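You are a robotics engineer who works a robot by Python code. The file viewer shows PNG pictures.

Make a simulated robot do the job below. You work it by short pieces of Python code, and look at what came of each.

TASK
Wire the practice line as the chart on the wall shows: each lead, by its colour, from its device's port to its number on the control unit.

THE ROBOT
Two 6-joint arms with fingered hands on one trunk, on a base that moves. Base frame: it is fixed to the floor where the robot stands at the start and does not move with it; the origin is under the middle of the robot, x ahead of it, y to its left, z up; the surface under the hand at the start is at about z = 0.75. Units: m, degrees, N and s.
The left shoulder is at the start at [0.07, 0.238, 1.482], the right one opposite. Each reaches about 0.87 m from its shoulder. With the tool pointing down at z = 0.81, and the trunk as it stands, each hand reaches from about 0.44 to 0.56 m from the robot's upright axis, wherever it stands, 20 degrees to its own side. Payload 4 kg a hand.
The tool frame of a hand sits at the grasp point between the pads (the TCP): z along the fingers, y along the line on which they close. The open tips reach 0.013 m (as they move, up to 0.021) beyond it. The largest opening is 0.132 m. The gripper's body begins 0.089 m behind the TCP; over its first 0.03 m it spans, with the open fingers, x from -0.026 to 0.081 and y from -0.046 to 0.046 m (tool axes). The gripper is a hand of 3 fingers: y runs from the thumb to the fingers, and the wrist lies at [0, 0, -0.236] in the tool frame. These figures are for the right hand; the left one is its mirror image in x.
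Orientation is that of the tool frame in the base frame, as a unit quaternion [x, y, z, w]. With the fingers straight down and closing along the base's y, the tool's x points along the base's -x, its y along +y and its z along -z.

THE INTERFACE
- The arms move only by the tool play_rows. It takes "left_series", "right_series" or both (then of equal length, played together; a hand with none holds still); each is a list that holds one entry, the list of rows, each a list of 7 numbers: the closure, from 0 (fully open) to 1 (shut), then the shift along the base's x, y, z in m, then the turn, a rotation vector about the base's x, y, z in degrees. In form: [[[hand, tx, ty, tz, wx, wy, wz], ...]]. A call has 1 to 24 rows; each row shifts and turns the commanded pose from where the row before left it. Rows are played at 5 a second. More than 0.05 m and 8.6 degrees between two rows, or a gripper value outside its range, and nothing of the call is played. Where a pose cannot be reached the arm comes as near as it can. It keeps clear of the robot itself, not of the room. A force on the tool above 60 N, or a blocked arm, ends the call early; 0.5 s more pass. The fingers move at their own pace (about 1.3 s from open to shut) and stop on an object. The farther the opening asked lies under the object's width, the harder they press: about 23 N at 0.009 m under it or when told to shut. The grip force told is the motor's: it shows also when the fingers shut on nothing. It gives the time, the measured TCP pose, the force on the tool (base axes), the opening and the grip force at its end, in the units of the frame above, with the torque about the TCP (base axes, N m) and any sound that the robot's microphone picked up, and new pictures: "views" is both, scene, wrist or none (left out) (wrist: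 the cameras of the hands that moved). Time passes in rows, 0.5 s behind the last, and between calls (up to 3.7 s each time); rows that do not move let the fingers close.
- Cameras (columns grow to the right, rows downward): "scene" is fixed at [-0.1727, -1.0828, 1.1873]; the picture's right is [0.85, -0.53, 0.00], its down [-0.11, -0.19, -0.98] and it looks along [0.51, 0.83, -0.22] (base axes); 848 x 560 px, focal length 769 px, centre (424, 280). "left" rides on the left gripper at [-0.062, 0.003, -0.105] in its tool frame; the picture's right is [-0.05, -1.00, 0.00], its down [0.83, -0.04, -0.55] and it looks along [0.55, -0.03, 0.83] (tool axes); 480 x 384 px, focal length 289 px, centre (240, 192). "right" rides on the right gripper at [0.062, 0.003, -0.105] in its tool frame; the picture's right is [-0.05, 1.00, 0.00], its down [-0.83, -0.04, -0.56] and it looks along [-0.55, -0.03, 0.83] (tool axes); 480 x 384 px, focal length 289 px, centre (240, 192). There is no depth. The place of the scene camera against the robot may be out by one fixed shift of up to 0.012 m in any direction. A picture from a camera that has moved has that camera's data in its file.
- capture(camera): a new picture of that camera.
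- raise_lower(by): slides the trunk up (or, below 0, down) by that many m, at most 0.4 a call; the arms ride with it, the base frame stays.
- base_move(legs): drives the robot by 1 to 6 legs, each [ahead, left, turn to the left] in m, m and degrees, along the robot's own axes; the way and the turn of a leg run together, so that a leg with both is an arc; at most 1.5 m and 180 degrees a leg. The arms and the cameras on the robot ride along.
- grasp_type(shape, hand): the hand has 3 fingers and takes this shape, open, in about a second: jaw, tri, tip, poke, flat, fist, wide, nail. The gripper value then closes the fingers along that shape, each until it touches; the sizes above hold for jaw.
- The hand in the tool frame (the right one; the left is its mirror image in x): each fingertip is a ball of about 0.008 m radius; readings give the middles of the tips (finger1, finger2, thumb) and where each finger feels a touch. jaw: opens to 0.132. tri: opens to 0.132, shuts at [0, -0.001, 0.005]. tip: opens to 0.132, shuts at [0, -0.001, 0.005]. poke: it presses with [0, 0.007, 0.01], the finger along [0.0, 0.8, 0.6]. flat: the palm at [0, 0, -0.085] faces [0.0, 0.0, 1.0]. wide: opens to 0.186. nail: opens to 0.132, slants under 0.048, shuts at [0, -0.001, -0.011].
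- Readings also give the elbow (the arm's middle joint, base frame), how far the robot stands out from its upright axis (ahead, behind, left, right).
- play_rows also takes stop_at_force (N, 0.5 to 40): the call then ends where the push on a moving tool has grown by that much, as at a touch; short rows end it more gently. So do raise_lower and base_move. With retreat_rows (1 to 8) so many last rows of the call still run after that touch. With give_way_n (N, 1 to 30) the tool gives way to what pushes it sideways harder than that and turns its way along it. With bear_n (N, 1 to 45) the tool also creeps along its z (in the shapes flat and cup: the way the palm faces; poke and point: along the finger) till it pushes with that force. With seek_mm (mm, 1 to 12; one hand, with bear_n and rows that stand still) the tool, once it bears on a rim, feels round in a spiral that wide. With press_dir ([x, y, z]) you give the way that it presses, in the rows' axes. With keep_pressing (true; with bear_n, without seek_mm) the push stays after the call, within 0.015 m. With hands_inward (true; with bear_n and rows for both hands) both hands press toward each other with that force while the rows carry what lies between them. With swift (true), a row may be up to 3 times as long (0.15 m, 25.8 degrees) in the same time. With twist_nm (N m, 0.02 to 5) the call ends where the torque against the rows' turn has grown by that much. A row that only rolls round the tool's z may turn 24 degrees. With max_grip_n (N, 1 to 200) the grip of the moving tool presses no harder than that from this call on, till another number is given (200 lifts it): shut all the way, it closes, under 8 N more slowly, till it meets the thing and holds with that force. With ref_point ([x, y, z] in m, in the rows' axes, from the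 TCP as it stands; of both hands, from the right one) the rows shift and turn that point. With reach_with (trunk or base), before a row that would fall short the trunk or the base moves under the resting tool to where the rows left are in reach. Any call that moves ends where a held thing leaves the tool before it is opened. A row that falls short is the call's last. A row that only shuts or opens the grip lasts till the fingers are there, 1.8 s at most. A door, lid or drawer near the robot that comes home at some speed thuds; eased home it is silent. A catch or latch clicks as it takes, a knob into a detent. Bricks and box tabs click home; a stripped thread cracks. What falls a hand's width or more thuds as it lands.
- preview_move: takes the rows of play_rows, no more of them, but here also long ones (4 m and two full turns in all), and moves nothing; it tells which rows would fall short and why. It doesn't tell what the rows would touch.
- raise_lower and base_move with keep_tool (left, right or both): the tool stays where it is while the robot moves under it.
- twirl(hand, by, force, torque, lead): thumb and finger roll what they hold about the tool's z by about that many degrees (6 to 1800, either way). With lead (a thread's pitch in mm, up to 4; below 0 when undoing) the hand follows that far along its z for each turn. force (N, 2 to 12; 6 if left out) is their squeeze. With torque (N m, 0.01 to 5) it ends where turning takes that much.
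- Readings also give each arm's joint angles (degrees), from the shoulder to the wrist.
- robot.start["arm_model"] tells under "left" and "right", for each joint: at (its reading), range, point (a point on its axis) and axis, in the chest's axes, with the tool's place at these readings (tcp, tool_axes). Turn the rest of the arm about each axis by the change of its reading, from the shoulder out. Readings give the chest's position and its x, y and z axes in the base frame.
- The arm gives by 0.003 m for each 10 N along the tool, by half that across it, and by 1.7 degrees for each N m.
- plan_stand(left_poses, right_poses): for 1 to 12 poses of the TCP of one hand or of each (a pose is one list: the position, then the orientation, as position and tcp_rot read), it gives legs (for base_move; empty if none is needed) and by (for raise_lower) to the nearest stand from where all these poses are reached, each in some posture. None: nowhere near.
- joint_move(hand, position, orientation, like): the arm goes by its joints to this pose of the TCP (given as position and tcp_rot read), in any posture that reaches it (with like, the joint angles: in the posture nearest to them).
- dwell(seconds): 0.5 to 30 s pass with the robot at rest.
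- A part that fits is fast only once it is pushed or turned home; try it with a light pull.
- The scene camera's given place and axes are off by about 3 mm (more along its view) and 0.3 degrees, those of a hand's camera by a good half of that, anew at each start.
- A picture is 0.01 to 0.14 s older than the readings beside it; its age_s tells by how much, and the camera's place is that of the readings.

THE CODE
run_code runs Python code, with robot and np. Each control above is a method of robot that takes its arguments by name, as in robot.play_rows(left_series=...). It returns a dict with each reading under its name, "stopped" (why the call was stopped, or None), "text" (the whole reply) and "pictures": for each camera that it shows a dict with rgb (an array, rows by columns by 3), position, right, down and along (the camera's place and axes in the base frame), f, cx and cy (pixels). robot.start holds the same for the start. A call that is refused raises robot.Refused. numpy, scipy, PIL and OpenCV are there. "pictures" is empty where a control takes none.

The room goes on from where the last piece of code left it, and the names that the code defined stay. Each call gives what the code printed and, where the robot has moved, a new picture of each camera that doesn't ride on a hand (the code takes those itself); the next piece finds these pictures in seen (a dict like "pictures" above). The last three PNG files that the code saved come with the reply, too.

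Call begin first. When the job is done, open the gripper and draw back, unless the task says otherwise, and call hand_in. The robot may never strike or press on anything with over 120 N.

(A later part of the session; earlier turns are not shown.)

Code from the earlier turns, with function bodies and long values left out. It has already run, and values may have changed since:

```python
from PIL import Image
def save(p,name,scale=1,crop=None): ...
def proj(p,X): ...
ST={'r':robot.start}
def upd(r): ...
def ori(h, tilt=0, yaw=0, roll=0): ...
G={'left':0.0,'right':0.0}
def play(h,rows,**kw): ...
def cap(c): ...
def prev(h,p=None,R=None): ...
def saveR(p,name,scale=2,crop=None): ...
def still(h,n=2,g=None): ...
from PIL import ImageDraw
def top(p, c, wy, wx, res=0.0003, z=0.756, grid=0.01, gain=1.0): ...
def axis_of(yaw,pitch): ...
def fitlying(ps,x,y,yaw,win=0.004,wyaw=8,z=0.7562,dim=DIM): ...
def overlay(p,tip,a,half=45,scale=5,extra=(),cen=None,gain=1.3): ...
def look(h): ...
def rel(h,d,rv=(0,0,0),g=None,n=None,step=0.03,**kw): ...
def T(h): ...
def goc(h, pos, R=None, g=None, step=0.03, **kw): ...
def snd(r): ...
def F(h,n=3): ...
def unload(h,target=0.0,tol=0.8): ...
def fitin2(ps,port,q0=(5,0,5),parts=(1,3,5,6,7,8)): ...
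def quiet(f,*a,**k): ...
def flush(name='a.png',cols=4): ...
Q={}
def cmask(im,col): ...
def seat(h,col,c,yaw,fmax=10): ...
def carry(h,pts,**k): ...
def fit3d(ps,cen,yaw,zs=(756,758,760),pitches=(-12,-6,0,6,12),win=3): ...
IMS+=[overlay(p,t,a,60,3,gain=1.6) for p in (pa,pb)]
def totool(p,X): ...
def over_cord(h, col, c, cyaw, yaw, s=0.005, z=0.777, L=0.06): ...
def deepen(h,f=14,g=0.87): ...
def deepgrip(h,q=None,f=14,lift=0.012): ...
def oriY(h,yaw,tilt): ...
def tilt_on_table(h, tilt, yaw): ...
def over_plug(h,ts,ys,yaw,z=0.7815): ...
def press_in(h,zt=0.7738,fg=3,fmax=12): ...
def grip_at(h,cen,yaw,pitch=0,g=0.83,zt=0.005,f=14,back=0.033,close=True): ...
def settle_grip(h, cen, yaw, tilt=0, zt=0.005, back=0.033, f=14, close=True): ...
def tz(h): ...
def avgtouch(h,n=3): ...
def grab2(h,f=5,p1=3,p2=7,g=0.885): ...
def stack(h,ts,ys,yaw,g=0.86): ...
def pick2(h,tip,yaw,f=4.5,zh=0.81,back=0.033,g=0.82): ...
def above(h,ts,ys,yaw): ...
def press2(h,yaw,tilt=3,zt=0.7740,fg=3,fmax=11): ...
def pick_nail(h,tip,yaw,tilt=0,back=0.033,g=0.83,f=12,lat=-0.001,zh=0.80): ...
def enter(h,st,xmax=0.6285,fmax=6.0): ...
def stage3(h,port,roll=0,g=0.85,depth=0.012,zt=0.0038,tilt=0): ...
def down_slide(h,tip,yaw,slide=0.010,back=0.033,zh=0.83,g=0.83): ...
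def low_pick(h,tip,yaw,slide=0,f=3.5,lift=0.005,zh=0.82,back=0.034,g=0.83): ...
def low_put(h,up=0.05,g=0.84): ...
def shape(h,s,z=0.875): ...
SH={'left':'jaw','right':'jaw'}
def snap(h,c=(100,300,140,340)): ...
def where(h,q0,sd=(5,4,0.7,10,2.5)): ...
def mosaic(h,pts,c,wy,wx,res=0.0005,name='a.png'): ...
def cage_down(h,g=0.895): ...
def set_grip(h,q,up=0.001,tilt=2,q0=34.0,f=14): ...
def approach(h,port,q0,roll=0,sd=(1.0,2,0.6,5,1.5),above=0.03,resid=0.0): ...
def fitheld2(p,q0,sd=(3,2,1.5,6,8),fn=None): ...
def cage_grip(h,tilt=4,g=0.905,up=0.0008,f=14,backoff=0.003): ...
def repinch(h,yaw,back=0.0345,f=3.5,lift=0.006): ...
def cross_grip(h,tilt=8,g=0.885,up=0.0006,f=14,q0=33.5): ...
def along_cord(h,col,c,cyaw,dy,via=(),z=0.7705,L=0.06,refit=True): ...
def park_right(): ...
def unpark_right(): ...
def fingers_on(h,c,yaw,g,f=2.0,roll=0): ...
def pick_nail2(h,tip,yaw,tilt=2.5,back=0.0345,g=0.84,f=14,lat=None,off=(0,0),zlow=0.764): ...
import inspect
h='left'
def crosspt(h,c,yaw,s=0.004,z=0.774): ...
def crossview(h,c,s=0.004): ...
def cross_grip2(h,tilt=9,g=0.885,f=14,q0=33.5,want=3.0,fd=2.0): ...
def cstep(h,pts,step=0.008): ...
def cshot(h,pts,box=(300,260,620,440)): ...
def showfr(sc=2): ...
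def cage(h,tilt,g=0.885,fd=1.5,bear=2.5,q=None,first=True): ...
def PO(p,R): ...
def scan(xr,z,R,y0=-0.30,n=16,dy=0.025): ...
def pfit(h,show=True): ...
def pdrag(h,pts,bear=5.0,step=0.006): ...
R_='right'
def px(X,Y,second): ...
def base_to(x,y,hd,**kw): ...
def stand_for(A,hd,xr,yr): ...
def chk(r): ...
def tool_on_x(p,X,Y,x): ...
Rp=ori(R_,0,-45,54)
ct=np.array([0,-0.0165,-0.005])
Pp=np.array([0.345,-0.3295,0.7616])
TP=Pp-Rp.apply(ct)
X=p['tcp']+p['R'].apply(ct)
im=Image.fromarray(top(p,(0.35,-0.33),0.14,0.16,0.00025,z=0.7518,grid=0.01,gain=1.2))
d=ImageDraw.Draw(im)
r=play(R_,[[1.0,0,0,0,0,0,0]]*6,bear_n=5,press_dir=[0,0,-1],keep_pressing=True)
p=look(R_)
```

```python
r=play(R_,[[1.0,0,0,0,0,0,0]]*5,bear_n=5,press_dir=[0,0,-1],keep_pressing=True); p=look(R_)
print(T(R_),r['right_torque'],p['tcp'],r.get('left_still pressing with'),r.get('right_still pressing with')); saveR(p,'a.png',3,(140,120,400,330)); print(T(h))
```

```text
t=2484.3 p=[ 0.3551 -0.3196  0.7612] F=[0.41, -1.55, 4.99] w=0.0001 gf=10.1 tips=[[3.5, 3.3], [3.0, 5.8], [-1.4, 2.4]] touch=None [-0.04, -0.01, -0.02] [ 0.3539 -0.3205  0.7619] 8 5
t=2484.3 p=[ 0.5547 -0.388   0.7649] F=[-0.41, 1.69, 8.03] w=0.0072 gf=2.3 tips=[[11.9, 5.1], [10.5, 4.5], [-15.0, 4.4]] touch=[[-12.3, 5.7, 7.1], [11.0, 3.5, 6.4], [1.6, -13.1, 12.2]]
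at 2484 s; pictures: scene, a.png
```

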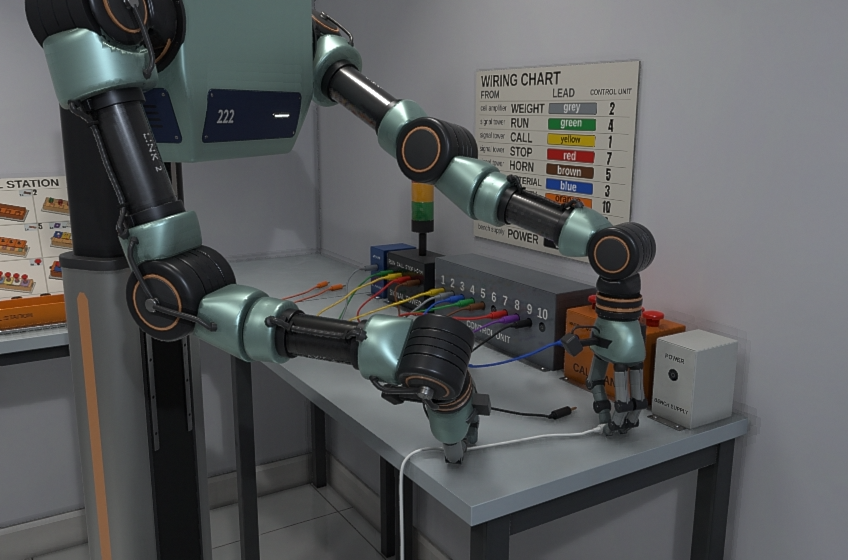

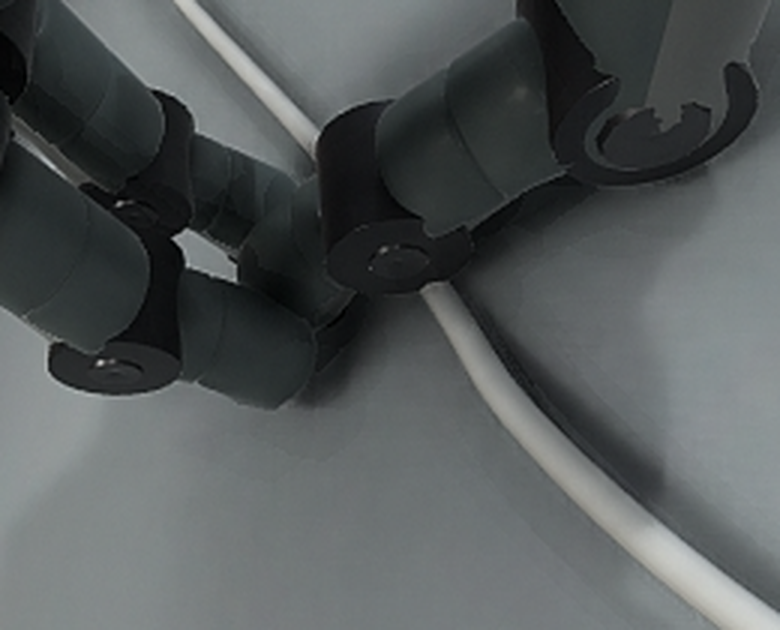

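```python
p0=look(R_); s0=cap('scene')
ok=pdrag(h,[(0.527,-0.382,-12)],bear=7,step=0.004)
upd(robot.dwell(seconds=3)); p1=look(R_); s1=cap('scene'); print(T(R_),ST['r'].get('left_still pressing with'),ST['r'].get('right_still pressing with'))
save(np.hstack([p0['rgb'][::-1,::-1],p1['rgb'][::-1,::-1]]),'b.png',1.6)
save(np.vstack([s0['rgb'][380:560,360:680],s1['rgb'][380:560,360:680]]),'s.png',2.6); flush()
```

```text
(0.527, -0.382, -12) [ 0.5339 -0.3815  0.7647] [-1.9 -2.3  8.5] 3.1 4.32 [6.6, 7.5, 11.8] 0.0071 [ 1.8 -0.2  6.8]
t=2489.1 p=[ 0.3551 -0.3197  0.7611] F=[-0.01, -0.94, 5.34] w=0.0001 gf=10.4 tips=[[3.5, 3.3], [3.0, 5.8], [-1.4, 2.4]] touch=None 7 5
at 2489 s; pictures: scene, b.png, s.png, a.png
```

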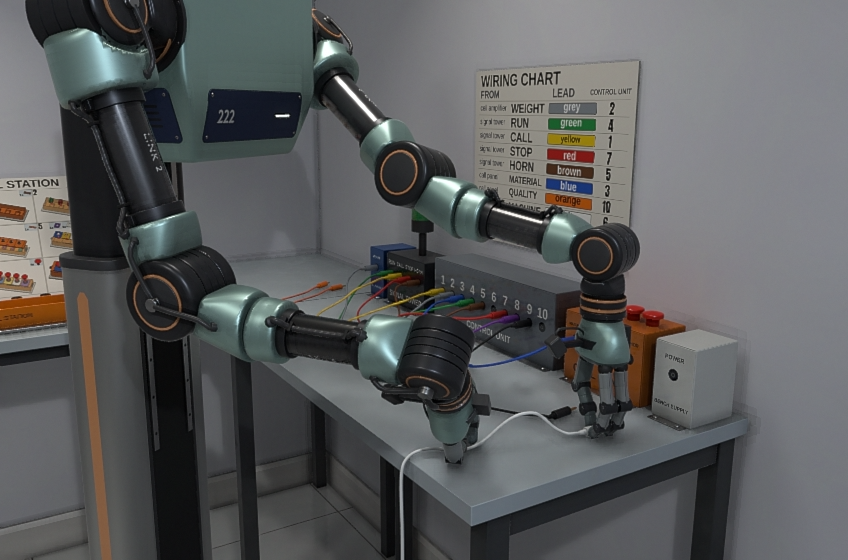

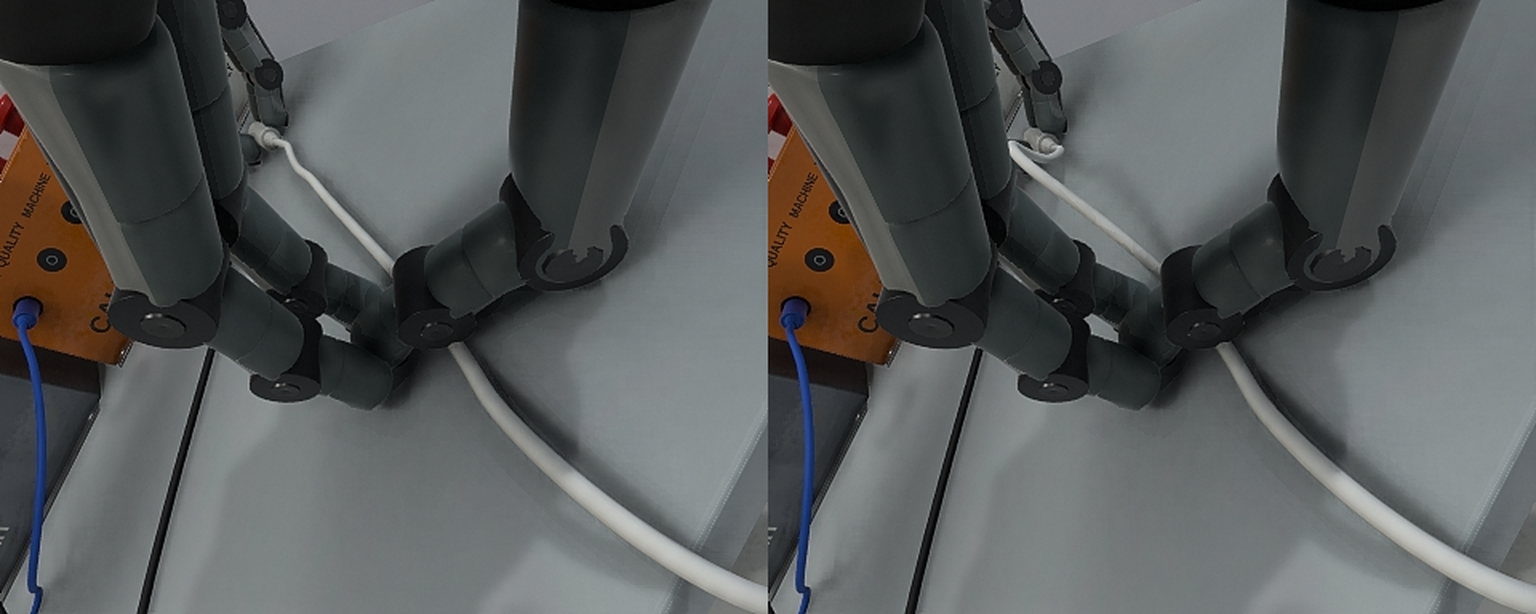

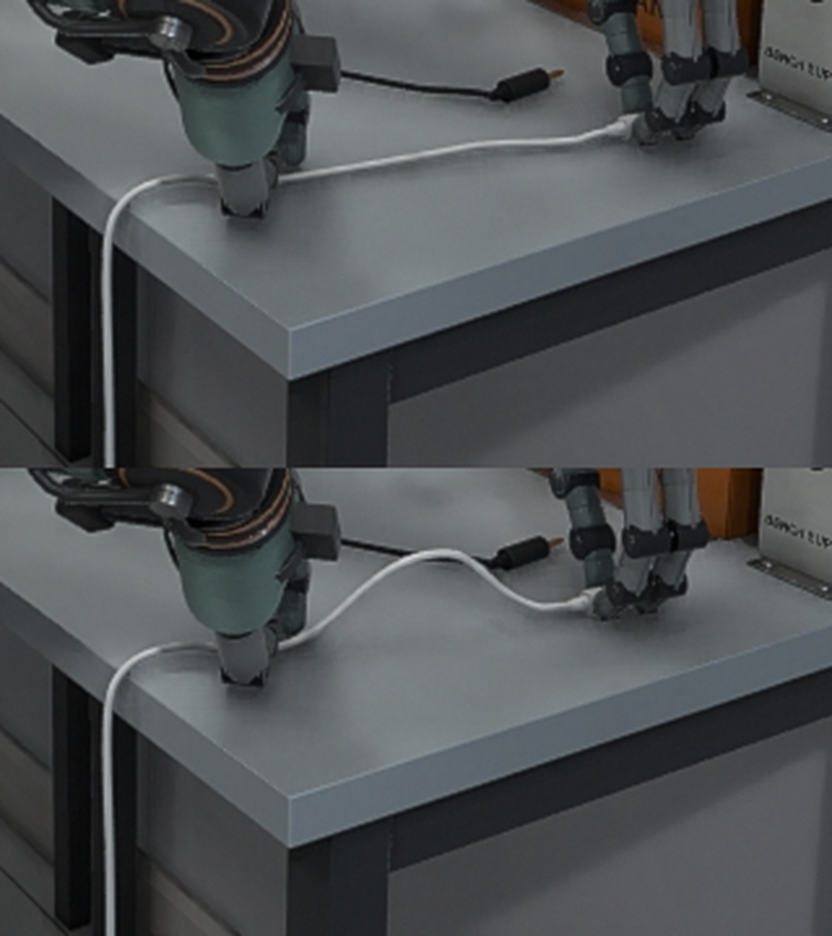

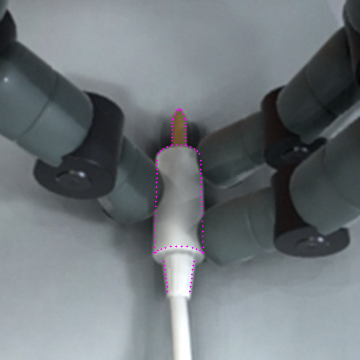

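```python
ok=pdrag(h,[(0.552,-0.385,-12)],bear=7,step=0.004); flush()
for z in (0.742,0.79,0.80,0.82):
    print(z); prev(h,np.array([0.550,-0.384,z]),ori(h,2.5,-10))
print(T(R_),ST['r']['left_joint angles'])
```

```text
(0.552, -0.385, -12) [ 0.5474 -0.3847  0.7636] [-3.4 -2.2  7.4] 2.9 4.36 [6.3, 7.9, 10.4] 0.0072 [-2.4  2.6  9.3]
0.742
every row is in reach
left fingertips at the last pose, as now bent (base frame): [[0.539, -0.391, 0.733], [0.562, -0.394, 0.734], [0.555, -0.367, 0.734]]
0.79
every row is in reach
left fingertips at the last pose, as now bent (base frame): [[0.539, -0.391, 0.781], [0.562, -0.394, 0.782], [0.555, -0.367, 0.782]]
0.8
every row is in reach
left fingertips at the last pose, as now bent (base frame): [[0.539, -0.391, 0.791], [0.562, -0.394, 0.792], [0.555, -0.367, 0.792]]
0.82
left hand would fall short: row 1 (row 1: the arm would meet the robot's body; short by 0.016 m and 1.0 degrees; the last pose is in reach with the trunk moved by 0.05 m; with reach_with the robot looks for a place from which the rows are in reach)
left fingertips at the last pose, as now bent (base frame): [[0.539, -0.391, 0.811], [0.562, -0.394, 0.812], [0.555, -0.367, 0.812]]
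t=2490.5 p=[ 0.3549 -0.3195  0.7612] F=[-1.0, -1.3, 5.6] w=0.0001 gf=10.0 tips=[[3.5, 3.3], [3.0, 5.8], [-1.4, 2.4]] touch=None [50.3, -15.8, 0.0, 24.4, -10.2, -76.3, -34.4]
at 2490 s; pictures: scene, a.png
```

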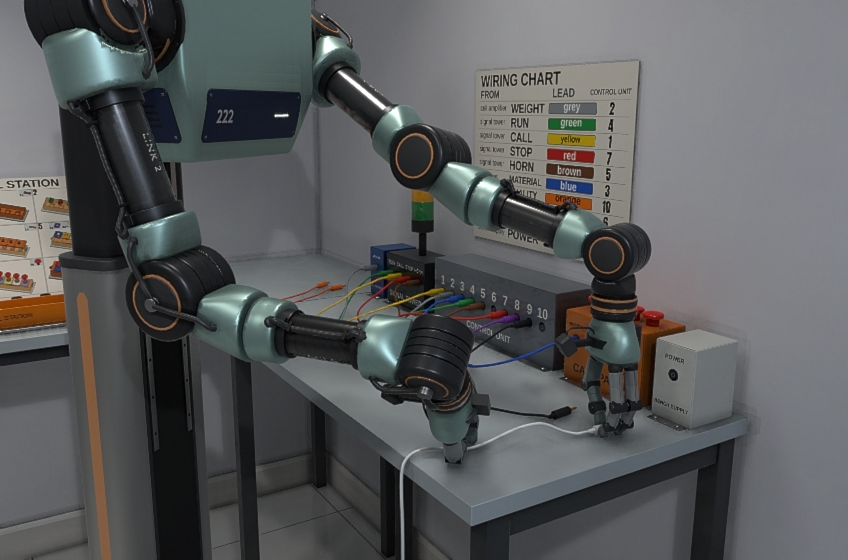

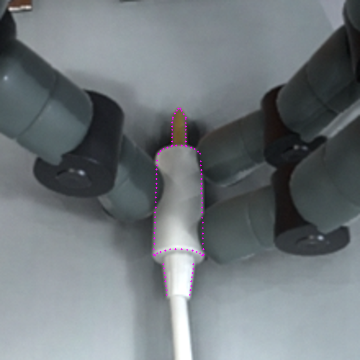

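```python
play(h,[[1.0,0,0,0,0,0,0]]*3,bear_n=1.5); rel(h,[0,0,0.001],n=1,g=0.83); still(h,2); snap(h)
goc(h,[0.553,-0.385,0.80],ori(h,0,-10),step=0.008); still(h,1); print(ST['r'].get('right_still pressing with'),T(R_))
r=upd(robot.grasp_type(shape='nail',hand=h)); G[h]=0; SH[h]='nail'; print(r['stopped'],r.get('right_still pressing with'))
play(h,[[0.84,0,0,0,0,0,0]]*6); p=look(h); t,y,s=fitlying([p],0.581,-0.393,-10,win=0.006,wyaw=8); print(t,y,s,p['tcp']); IMS.append(overlay(p,t,axis_of(y,0),130,2.4,gain=1.4))
print(ST['r'].get('right_still pressing with'),T(R_)); flush()
```

```text
5 t=2494.8 p=[ 0.355  -0.3196  0.7611] F=[-1.8, 0.7, 5.58] w=0.0001 gf=10.2 tips=[[3.5, 3.3], [3.0, 5.8], [-1.4, 2.4]] touch=None
None 5
[ 0.5815 -0.3768  0.7562] 8.462351294195667 4.634488582611084 [ 0.5518 -0.3849  0.8016]
5 t=2499.5 p=[ 0.355  -0.3196  0.7611] F=[-1.66, 0.3, 5.49] w=0.0001 gf=10.6 tips=[[3.5, 3.3], [3.0, 5.8], [-1.4, 2.4]] touch=None
at 2500 s; pictures: scene, a.png
```

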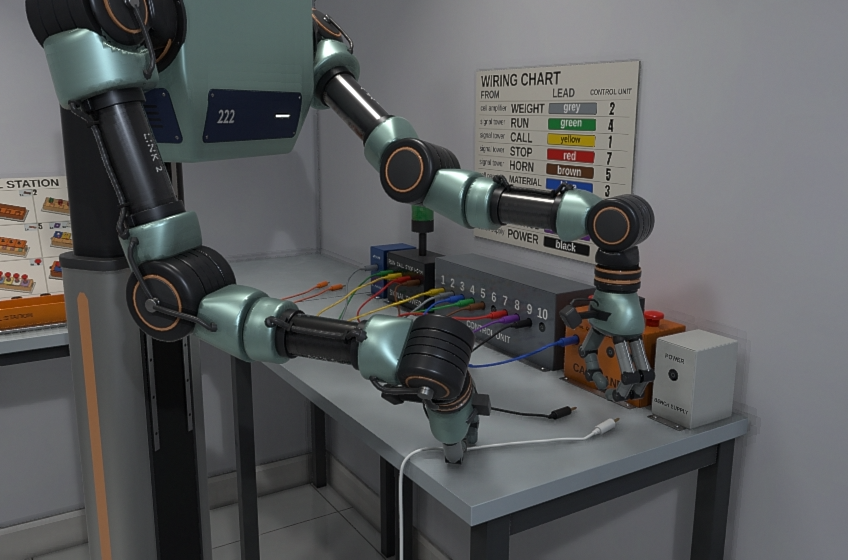

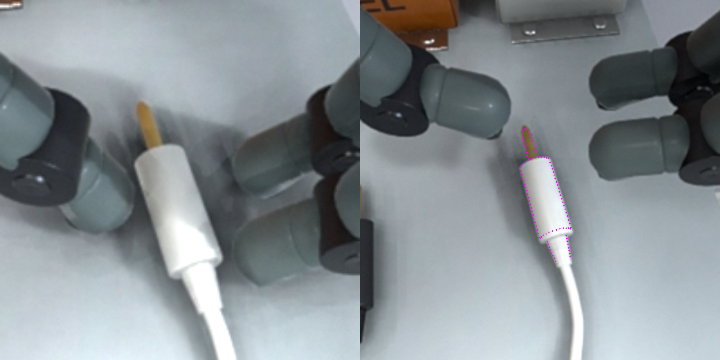

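```python
src=inspect.getsource(pick_nail2).replace('def pick_nail2(','def pick_nail3(').replace('zlow=0.764)','zlow=0.764,zh=0.85)').replace('c[1]+off[1],0.85]','c[1]+off[1],zh]')
exec(src)
try:
    q=pick_nail3(h,t,y,zh=0.795)
finally:
    print(ST['r'].get('right_still pressing with'),T(R_),T(h)); flush()
```

```text
fit [ 0.5825 -0.3742  0.7562] 10.0 4.16
  down [ 0.549  -0.3832  0.7465] t=2507.4 p=[ 0.5488 -0.3821  0.7475] F=[1.2, -0.2, 2.2] w=0.0212 gf=0.0 tips=[[17.9, -10.6], [18.5, -10.4], [-18.6, -11.6]] touch=[[-0.0167, 0.0139, -0.0029], None, None]
held True [ 32.5  -2.2 -10.9   1.2   4.3] 4.18 (array([-11.7, -12.2, -12.8]), np.float64(8.8))
5 t=2511.5 p=[ 0.355  -0.3196  0.761 ] F=[-1.98, -0.21, 5.28] w=0.0001 gf=10.4 tips=[[3.5, 3.3], [3.0, 5.8], [-1.4, 2.4]] touch=None t=2511.5 p=[ 0.5478 -0.3811  0.7602] F=[-0.01, 0.28, 0.12] w=0.0087 gf=14.1 tips=[[11.0, -11.0], [11.0, -12.8], [-13.0, -12.9]] touch=[[-10.9, 4.8, -11.5], [12.4, 5.6, -12.2], [0.0, -6.8, -12.3]]
at 2512 s; pictures: scene, a.png
```

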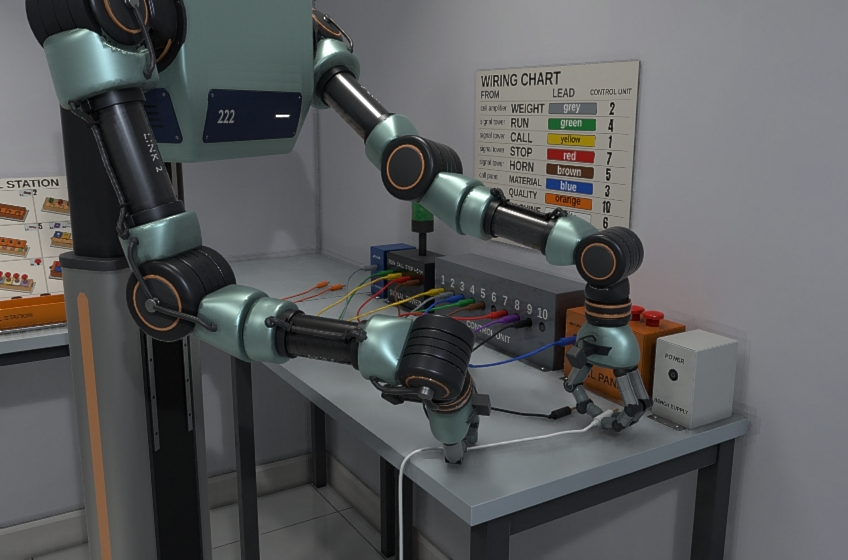

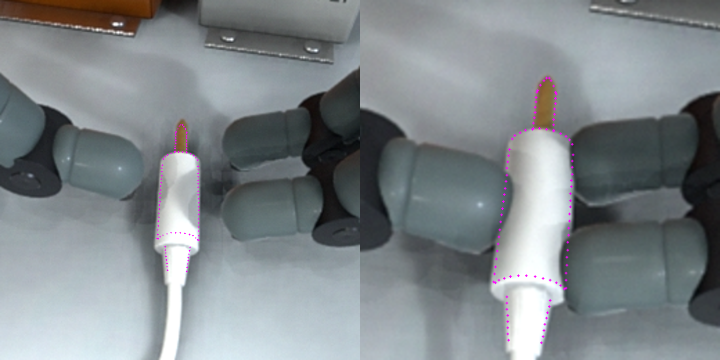

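```python
for P in [(0.60,-0.283,0.845),(0.627,-0.283,0.809),(0.59,-0.283,0.86)]: prev(h,np.array(P),ori(h,0,0))
play(R_,[[1.0,0,0,0,0,0,0]]*3,bear_n=1,press_dir=[0,0,-1]); rel(R_,[0,0,0.003],n=2); print(F(R_,3),T(R_))
cstep(h,[(0.553,-0.375,0.785,8),(0.57,-0.34,0.815,3),(0.59,-0.29,0.835,0)],step=0.008)
still(h,1); p=look(h); q,t,a,s=fitheld2(p,Q[h]); print(np.round(q,1),s,avgtouch(h,2)); IMS.append(overlay(p,t,a,110,2.4,gain=1.4)); snap(R_,(0,384,48,432))
flush()
```

```text
every row is in reach
left fingertips at the last pose, as now bent (base frame): [[0.589, -0.294, 0.854], [0.613, -0.294, 0.855], [0.601, -0.27, 0.856]]
every row is in reach
left fingertips at the last pose, as now bent (base frame): [[0.616, -0.294, 0.818], [0.64, -0.294, 0.819], [0.628, -0.27, 0.82]]
left hand would fall short: row 1, 2 (row 1: the arm would meet the robot's body; short by 0.044 m and 4.0 degrees; another posture of the arm reaches the last pose; with reach_with the robot looks for a place from which the rows are in reach)
left fingertips at the last pose, as now bent (base frame): [[0.579, -0.294, 0.869], [0.603, -0.294, 0.87], [0.591, -0.27, 0.871]]
[-0.25 -0.05  0.2 ] t=2514.3 p=[ 0.3549 -0.3189  0.7654] F=[-0.25, -0.05, 0.2] w=0.0001 gf=10.3 tips=[[3.1, 4.1], [3.0, 5.8], [-2.9, 2.2]] touch=None
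   [ 0.553 -0.375  0.785  8.   ] [-11.5, -11.5, -12.1] 0.0079 [-0.4  0.3  0.1]
   [ 0.57  -0.34   0.815  3.   ] [-11.0, -11.1, -11.7] 0.0076 [-1.4  0.4  0.2]
   [ 0.59  -0.29   0.835  0.   ] [-10.9, -10.7, -11.6] 0.0075 [-0.9  0.5 -0.4]
[ 31.   -2.3 -11.4   0.5   8.1] 4.501180440966729 (array([-11.8, -11. , -12.2]), np.float64(7.6))
at 2525 s; pictures: scene, a.png
```

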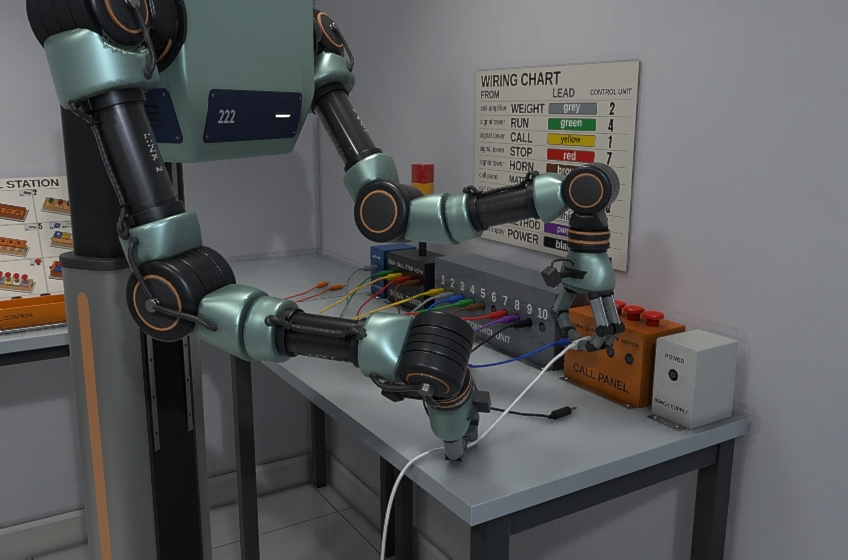

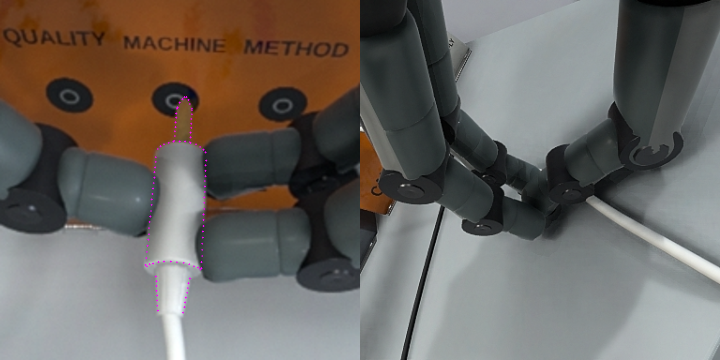

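```python
r=quiet(rel,R_,[0,0,-0.006],n=6,stop_at_force=1.5); r=play(R_,[[1.0,0,0,0,0,0,0]]*4,bear_n=5,press_dir=[0,0,-1],keep_pressing=True); print(T(R_))
cstep(h,[(0.585,-0.30,0.815,0)]); still(h,2)
p=look(h); q,t,a,s=fitheld2(p,[32.5,-2.2,-11,1,4]); print(np.round(q,1),s,avgtouch(h,2))
ps=cap('scene'); IMS.append(overlay(p,t,a,70,5,gain=1.2)); IMS.append(overlay(ps,t,a,30,12,gain=1.3)); flush()
c=proj(ps,t-a*0.025); save(ps,'b.png',12,(int(c[0])-40,int(c[1])-30,int(c[0])+40,int(c[1])+20)); print(c,proj(ps,t),proj(ps,t-a*0.06))
```

```text
t=2531.4 p=[ 0.355  -0.3187  0.7622] F=[1.44, 0.49, 3.28] w=0.0001 gf=10.0 tips=[[4.1, 3.6], [3.0, 5.8], [-2.0, 1.7]] touch=None
   [ 0.585 -0.3    0.815  0.   ] [-10.9, -10.9, -12.1] 0.0077 [0.9 0.  0.7]
[ 31.1  -2.2 -11.3   1.2   7.5] 3.817420454606282 (array([-10.6, -10.4, -12. ]), np.float64(7.7))
[588.2034 361.0534] [601.024  356.2224] [569.8016 367.9875]
at 2533 s; pictures: scene, a.png, b.png
```

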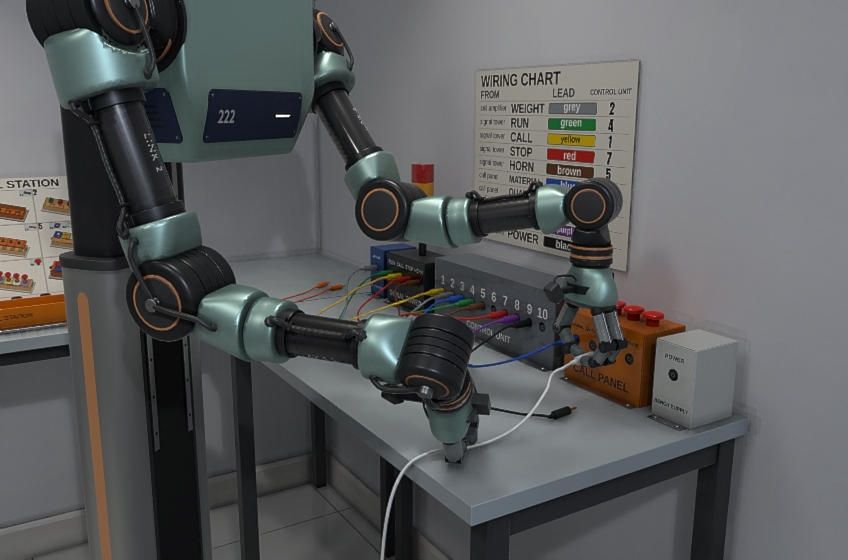

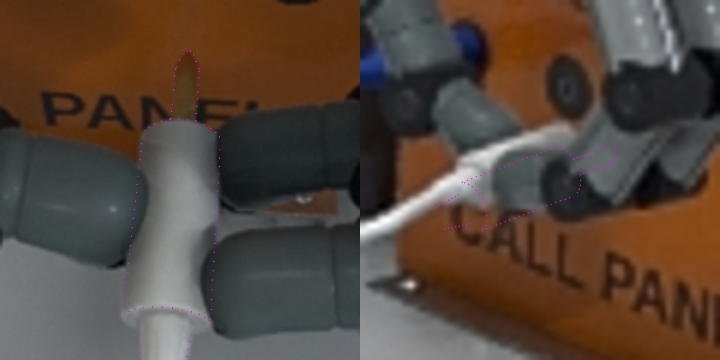

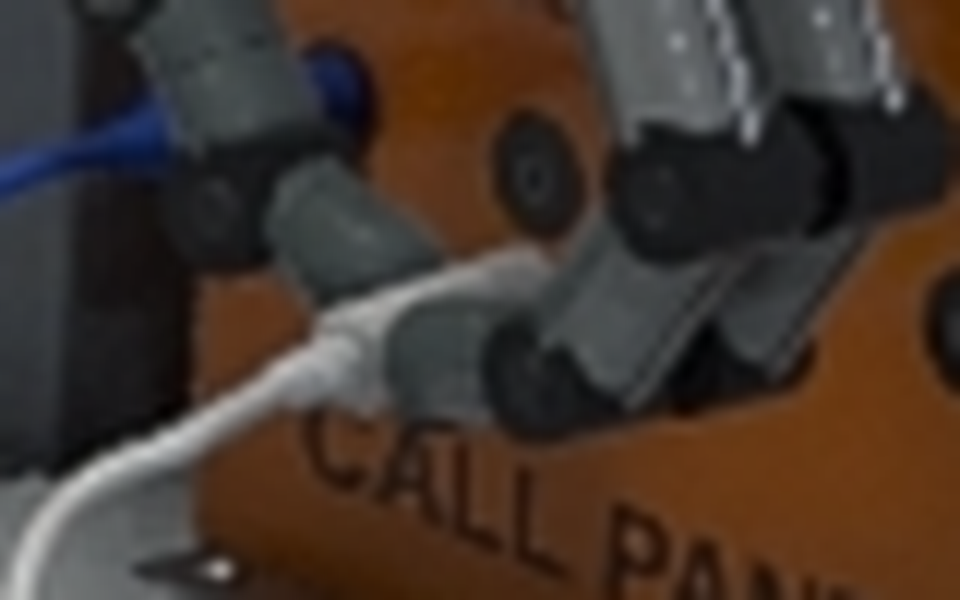

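```python
def unpin(up=0.005):
    play(R_,[[1.0,0,0,0,0,0,0]]*3,bear_n=1,press_dir=[0,0,-1]); rel(R_,[0,0,up],n=2)
def repin():
    quiet(rel,R_,[0,0,-0.010],n=8,stop_at_force=1.5); r=play(R_,[[1.0,0,0,0,0,0,0]]*5,bear_n=5,press_dir=[0,0,-1],keep_pressing=True); print('pin',T(R_),r['right_torque']); snap(R_,(0,384,48,432))
unpin(0.006)
cstep(h,[(0.575,-0.345,0.795,-4),(0.560,-0.383,0.772,-10)],step=0.006); still(h,2)
repin()
p=look(h); q,t,a,s=fitheld2(p,[32.5,-2.2,-11,1,4]); print(np.round(q,1),s,avgtouch(h,2)); IMS.append(overlay(p,t,a,130,2.4,gain=1.3)); flush()
```

```text
[ 0.575 -0.345  0.795 -4.   ] [-11.4, -12.6, -12.0] 0.0078 [0.5 0.  0.3]
   [  0.56   -0.383   0.772 -10.   ] [-10.6, -12.1, -12.1] 0.0078 [-0.1 -0.3  0.7]
pin t=2544.6 p=[ 0.3555 -0.3182  0.7611] F=[-0.95, -0.79, 3.59] w=0.0001 gf=9.6 tips=[[4.0, 4.0], [3.0, 5.8], [-1.8, 1.9]] touch=None [-0.08, 0.0, -0.01]
[ 30.8  -2.3 -11.5   0.6   7.9] 4.279563424571747 (array([-11.3, -11.8, -12. ]), np.float64(7.9))
at 2545 s; pictures: scene, a.png
```

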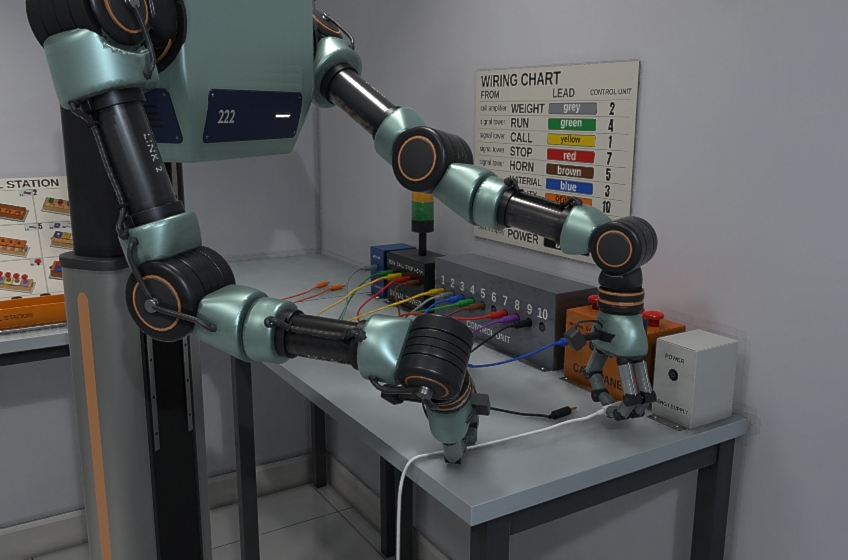

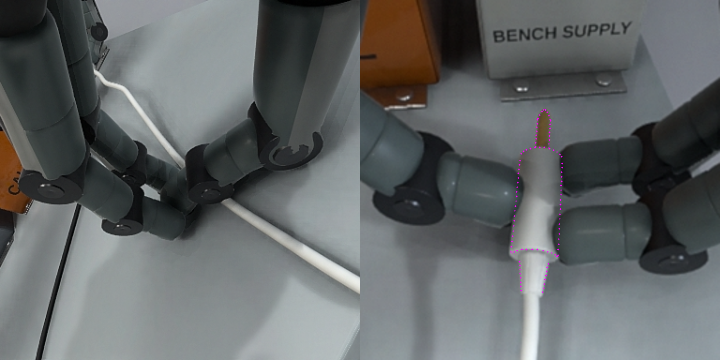

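```python
s0=cap('scene')
goc(h,[0.551,-0.383,0.754],ori(h,2.5,-5),step=0.005); r=quiet(rel,h,[0,0,-0.010],n=10,stop_at_force=2.0); still(h,2); print(T(h),T(R_))
s1=cap('scene'); save(np.vstack([s0['rgb'][380:520,360:680],s1['rgb'][380:520,360:680]]),'s.png',2.6); snap(R_,(0,384,48,432)); flush()
```

```text
t=2549.5 p=[ 0.5507 -0.3831  0.7488] F=[0.73, 0.17, 0.74] w=0.0082 gf=13.7 tips=[[10.3, -12.3], [11.1, -11.0], [-12.9, -13.0]] touch=[[-10.4, 5.5, -11.0], [11.5, 4.7, -12.4], [0.4, -7.4, -11.4]] t=2549.5 p=[ 0.3554 -0.3182  0.761 ] F=[-0.68, -0.75, 4.77] w=0.0001 gf=9.8 tips=[[4.0, 4.0], [3.0, 5.8], [-1.8, 1.9]] touch=None
at 2550 s; pictures: scene, s.png, a.png
```

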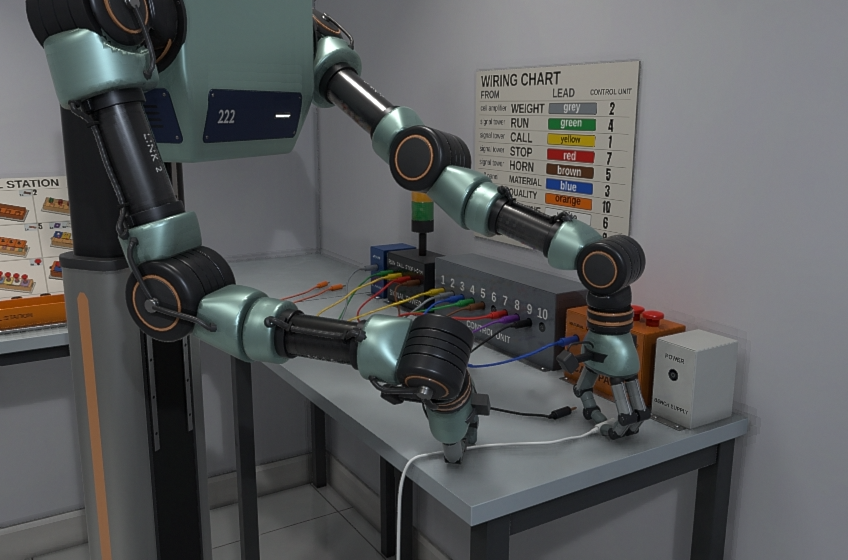

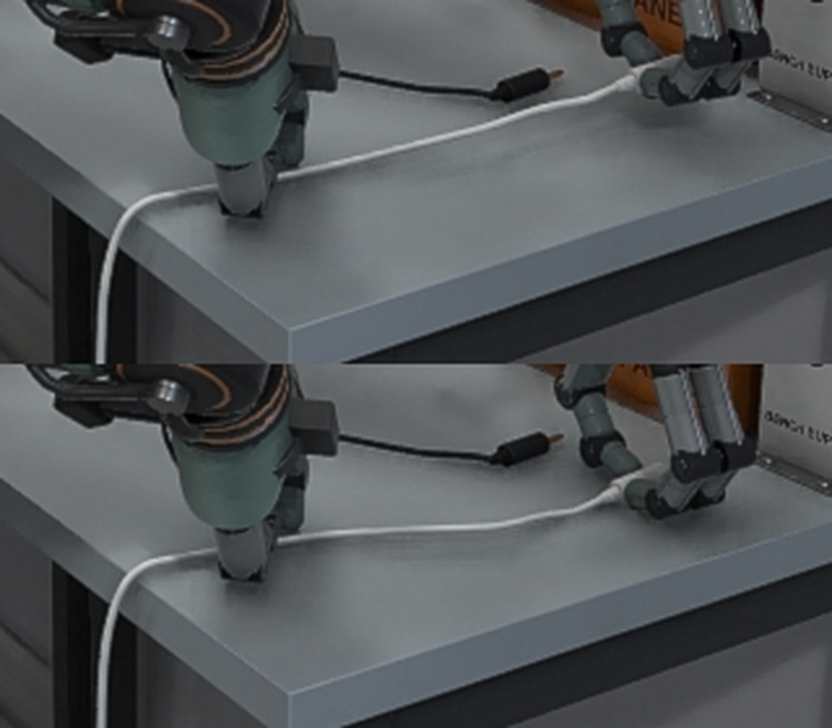

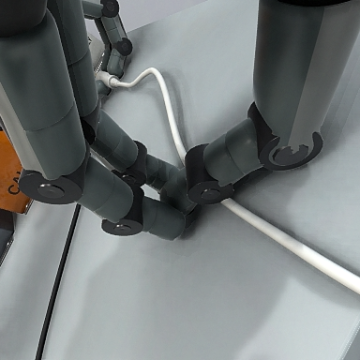

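```python
play(h,[[0.84,0,0,0,0,0,0]]*3); rel(h,[0,0,0.016],n=4); still(h,2)
p=look(h); t,y,s=fitlying([p],0.582,-0.385,-5,win=0.006,wyaw=16); print(t,y,s); IMS.append(overlay(p,t,axis_of(y,0),130,2.4,gain=1.3))
try:
    if s>3.5: q=pick_nail3(h,t,y,zh=0.766,back=0.0365,tilt=3)
    p=look(h); print(np.round(fitheld2(p,Q[h])[0],1))
finally:
    print(ST['r'].get('right_still pressing with'),T(R_),T(h)); flush()
```

```text
[ 0.589  -0.3713  0.7562] 12.238283684797457 4.353184223175049
  fit [ 0.5873 -0.3714  0.7562] 12.4 4.3
  down [ 0.5527 -0.3798  0.747 ] t=2559.7 p=[ 0.5524 -0.3799  0.7476] F=[0.1, -0.1, 1.0] w=0.0205 gf=0.0 tips=[[17.7, -10.2], [17.3, -11.4], [-19.5, -11.5]] touch=[[-0.0163, 0.0143, -0.0032], None, None]
held True [ 36.2  -2.6 -10.7  -1.1   1.3] 4.39 (array([-11.9, -10.9, -12.6]), np.float64(8.1))
[ 35.1  -2.6 -11.9  -1.2   1. ]
5 t=2563.9 p=[ 0.3555 -0.3184  0.7607] F=[-1.87, -0.59, 4.67] w=0.0001 gf=10.1 tips=[[4.0, 4.0], [3.0, 5.8], [-1.8, 1.9]] touch=None t=2563.9 p=[ 0.5521 -0.3806  0.7576] F=[0.06, 0.28, 0.45] w=0.0081 gf=13.8 tips=[[10.8, -12.0], [11.2, -11.0], [-13.0, -12.6]] touch=[[-11.9, 5.1, -11.9], [10.9, 5.1, -11.3], [0.1, -7.1, -12.6]]
at 2564 s; pictures: scene, a.png
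```

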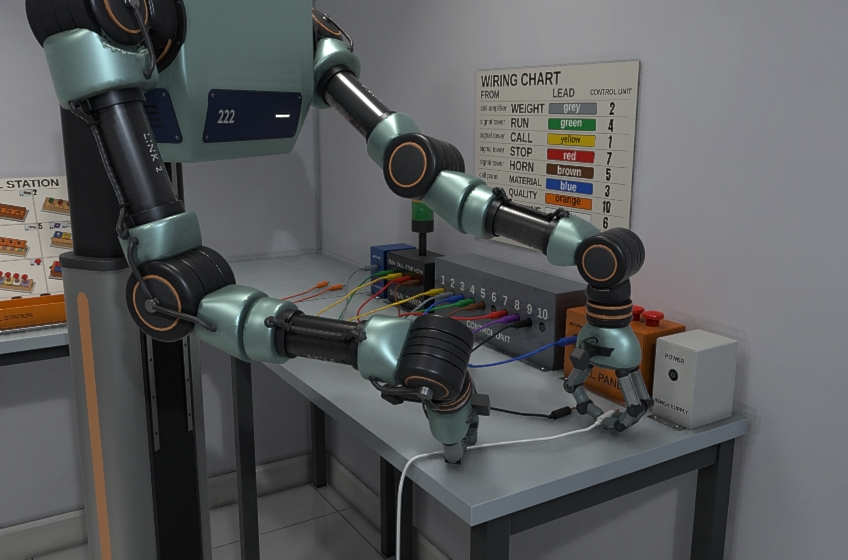

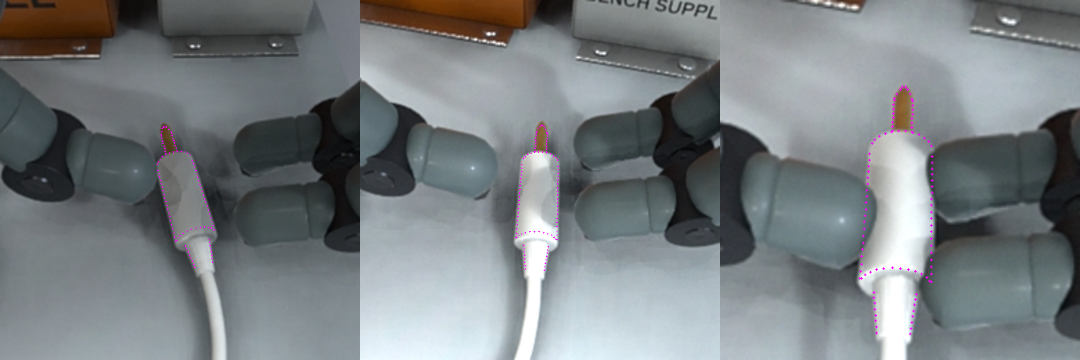

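```python
unpin(0.007)
cstep(h,[(0.558,-0.372,0.78,8),(0.575,-0.335,0.805,3),(0.592,-0.295,0.82,0)],step=0.008)
still(h,1); p=look(h); q,t,a,s=fitheld2(p,Q[h]); print(np.round(q,1),s,tz(h)); IMS.append(overlay(p,t,a,85,2.4,gain=1.4))
st=approach(h,'MACHINE',q,0,above=0.012,resid=float(np.clip(q[4],0,2)))
print(T(h)); snap(h,(0,384,48,432)); flush()
```

```text
[ 0.558 -0.372  0.78   8.   ] [-11.8, -11.6, -12.4] 0.008 [-1.   0.7  0. ]
   [ 0.575 -0.335  0.805  3.   ] [-12.3, -11.0, -11.3] 0.008 [-0.5  0.2 -0.4]
   [ 0.592 -0.295  0.82   0.   ] [-12.1, -10.5, -12.3] 0.0079 [-0.8 -1.  -0.5]
[ 36.1  -2.8 -10.8  -0.9   1.8] 4.042890689890473 [-12.5, -11.1, -11.8]
  align [ 36.1  -2.7 -10.8  -1.2   1.8] d [8.8 0.6 0.3] ax [-0.2  1.8] 4.02 0.93
  align [ 35.5  -3.1 -10.6  -1.1   0.9] d [ 4.  -0.6  0.5] ax [-0.1  0.9] 3.99 0.92
t=2577.4 p=[ 0.6114 -0.2838  0.8089] F=[-0.79, -0.33, -0.66] w=0.0073 gf=13.6 tips=[[9.8, -13.2], [9.7, -11.5], [-13.7, -11.1]] touch=[[-12.2, 4.4, -11.7], [10.9, 3.6, -9.8], [-0.4, -8.1, -11.1]]
at 2577 s; pictures: scene, a.png
```

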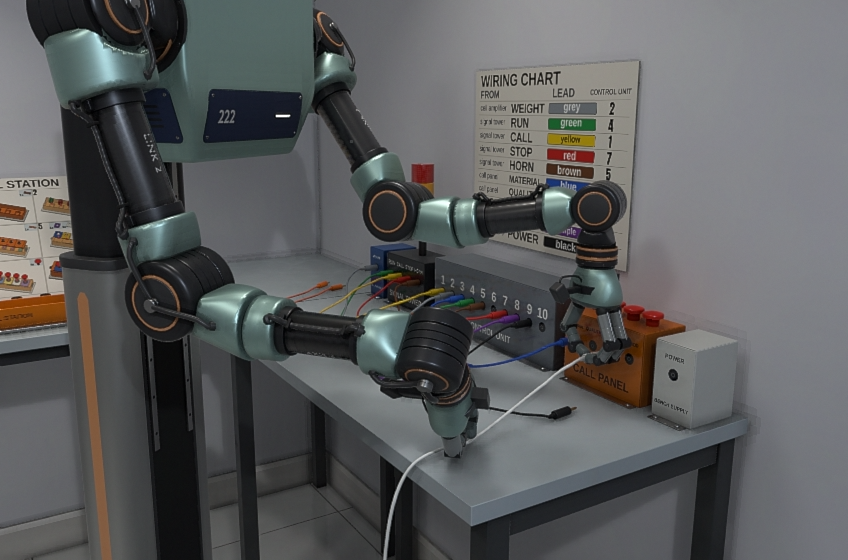

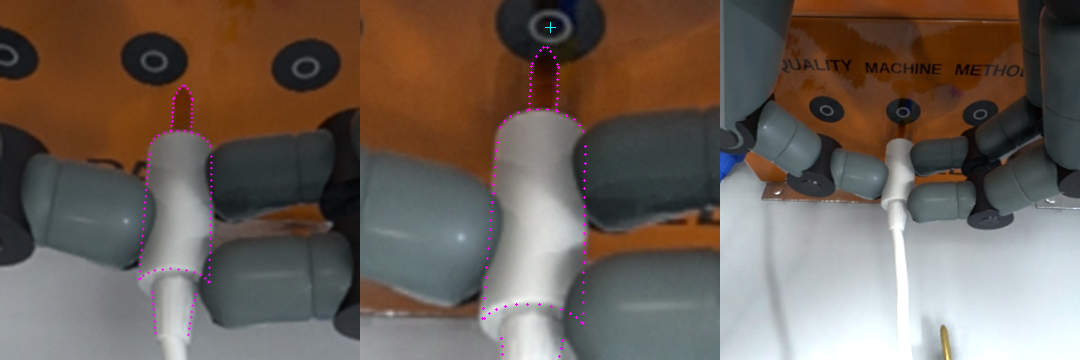

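```python
sn,dep=enter(h,st,xmax=0.6255,fmax=5.5); print(sn,dep)
f=unload(h,0,1.0); print(f,T(h)); p,q,t,a=where(h,Q[h]); print(t)
flush()
```

```text
push [-1.33  0.2  -0.32] 0.617 13.7 
   push [-1.7  -0.05 -0.15] 0.6187 14.1 
   push [-3.56  0.38 -0.15] 0.6197 13.8 
   push [-4.75  0.41 -0.18] 0.6206 14.4 
   push [-4.81  0.36 -0.02] 0.6233 14.1 
   push [-3.87  0.4   0.13] 0.6255 14.2 
   push [-5.85  0.28  0.73] 0.6265 14.1 
  depth 12.4
  in hand [ 34.2  -2.6 -12.2  -2.6   2. ]
False 0.011184349585657014
[-0.93  0.23  0.41] t=2587.2 p=[ 0.6262 -0.2865  0.8096] F=[-0.93, 0.23, 0.41] w=0.0078 gf=14.2 tips=[[10.8, -12.5], [9.7, -11.5], [-13.8, -13.1]] touch=[[-11.4, 5.6, -12.3], [11.5, 4.8, -11.0], [-0.2, -6.6, -12.3]]
  where [ 35.5  -2.9 -11.2  -2.3   2.7] 4.11 [ 0.6266 -0.286   0.8084]
[ 0.6622 -0.2826  0.8212]
at 2587 s; pictures: scene, a.png
```

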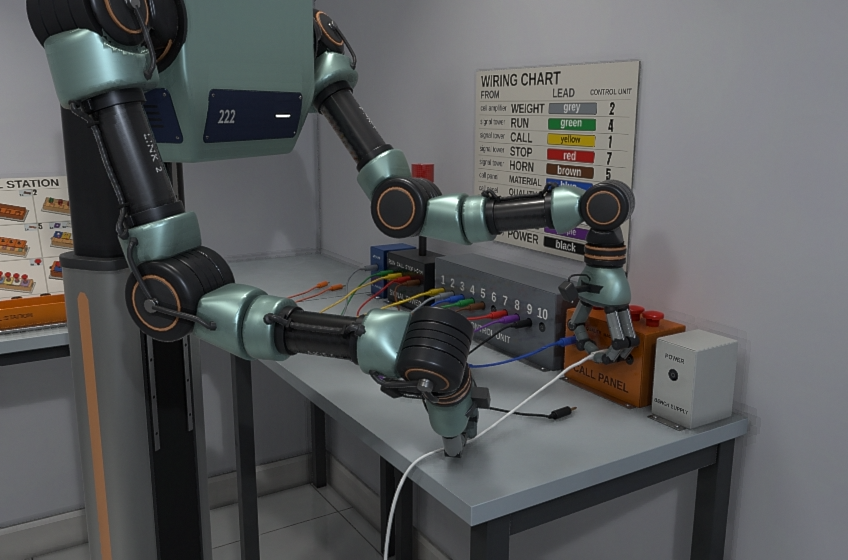

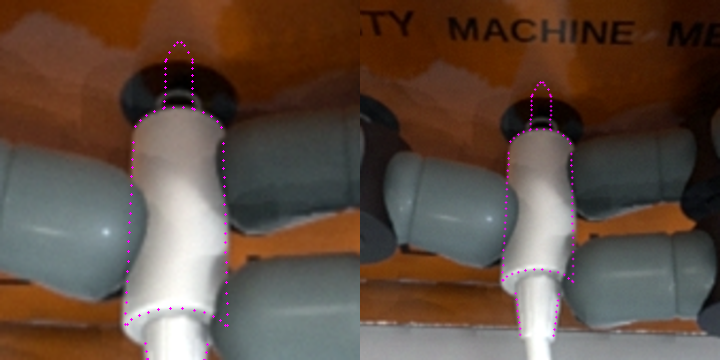

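```python
repin()
rel(R_,[0.016,-0.004,0],n=4,bear_n=5,press_dir=[0,0,-1],keep_pressing=True); print(T(R_))
sn=stage3(h,'MACHINE',0,g=0.86,depth=0.012,zt=-0.0108,tilt=3.5); print(sn)
if sn:
    unload(h,0,1.2); play(h,[[0.86,0,0,0,0,0,0]]*2); rel(h,[-0.003,0,0.025],n=4); rel(h,[-0.02,0.01,0.005],n=2); still(h,1)
    p=look(h); qq,t,a,s=fitin2([p],'MACHINE',(18,0,0)); print('  final depth/yaw/pitch',np.round(qq,1),round(s,2)); IMS.append(overlay(p,t,a,45,4,gain=1.3))
flush()
```

```text
pin t=2590.1 p=[ 0.355  -0.3196  0.7643] F=[0.02, -0.03, 3.14] w=0.0001 gf=9.8 tips=[[3.9, 4.1], [2.6, 4.1], [-0.2, 1.3]] touch=None [-0.02, -0.02, 0.01]
t=2591.3 p=[ 0.3704 -0.3231  0.7623] F=[-2.9, 0.2, 5.2] w=0.0001 gf=10.1 tips=[[3.9, 4.1], [2.6, 4.1], [-0.2, 1.3]] touch=None
  regrip [ 38.1  -2.8 -13.9  -0.5  -3.1] 5.26 tcp [ 0.6201 -0.2864  0.8093] e [-1.7 -0.8  1. ]
  regrip [ 39.7  -1.6 -15.   -0.7  -2.6] 5.13 tcp [ 0.6206 -0.2855  0.8079] e [-0.6  0.4 -0.4]
   t=2596.4 p=[ 0.6204 -0.2849  0.8083] F=[0.24, 0.17, -0.11] w=0.0066 gf=20.5 tips=[[7.4, -12.1], [11.5, -12.0], [-12.3, -13.5]] touch=[[-11.0, 3.0, -11.9], [11.7, 6.4, -12.7], [-0.3, -5.5, -12.5]]
   push [-3.41  0.43 -0.15] 0.6206 19.8 
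   push [-5.79  0.27  0.06] 0.6203 19.9 
   push [-7.58  0.25  0.88] 0.6211 19.8 
   push [-10.26   0.91   0.06] 0.6223 20.1 
   push [-9.32 -0.22  0.14] 0.6254 20.1 ['heard: snap']
  SNAP, seated [-11.01  -0.13   0.87] [ 0.6272 -0.2848  0.8063]
True
  final depth/yaw/pitch [19.8 -3.4  3.2] 3.96
at 2610 s; pictures: scene, a.png
```

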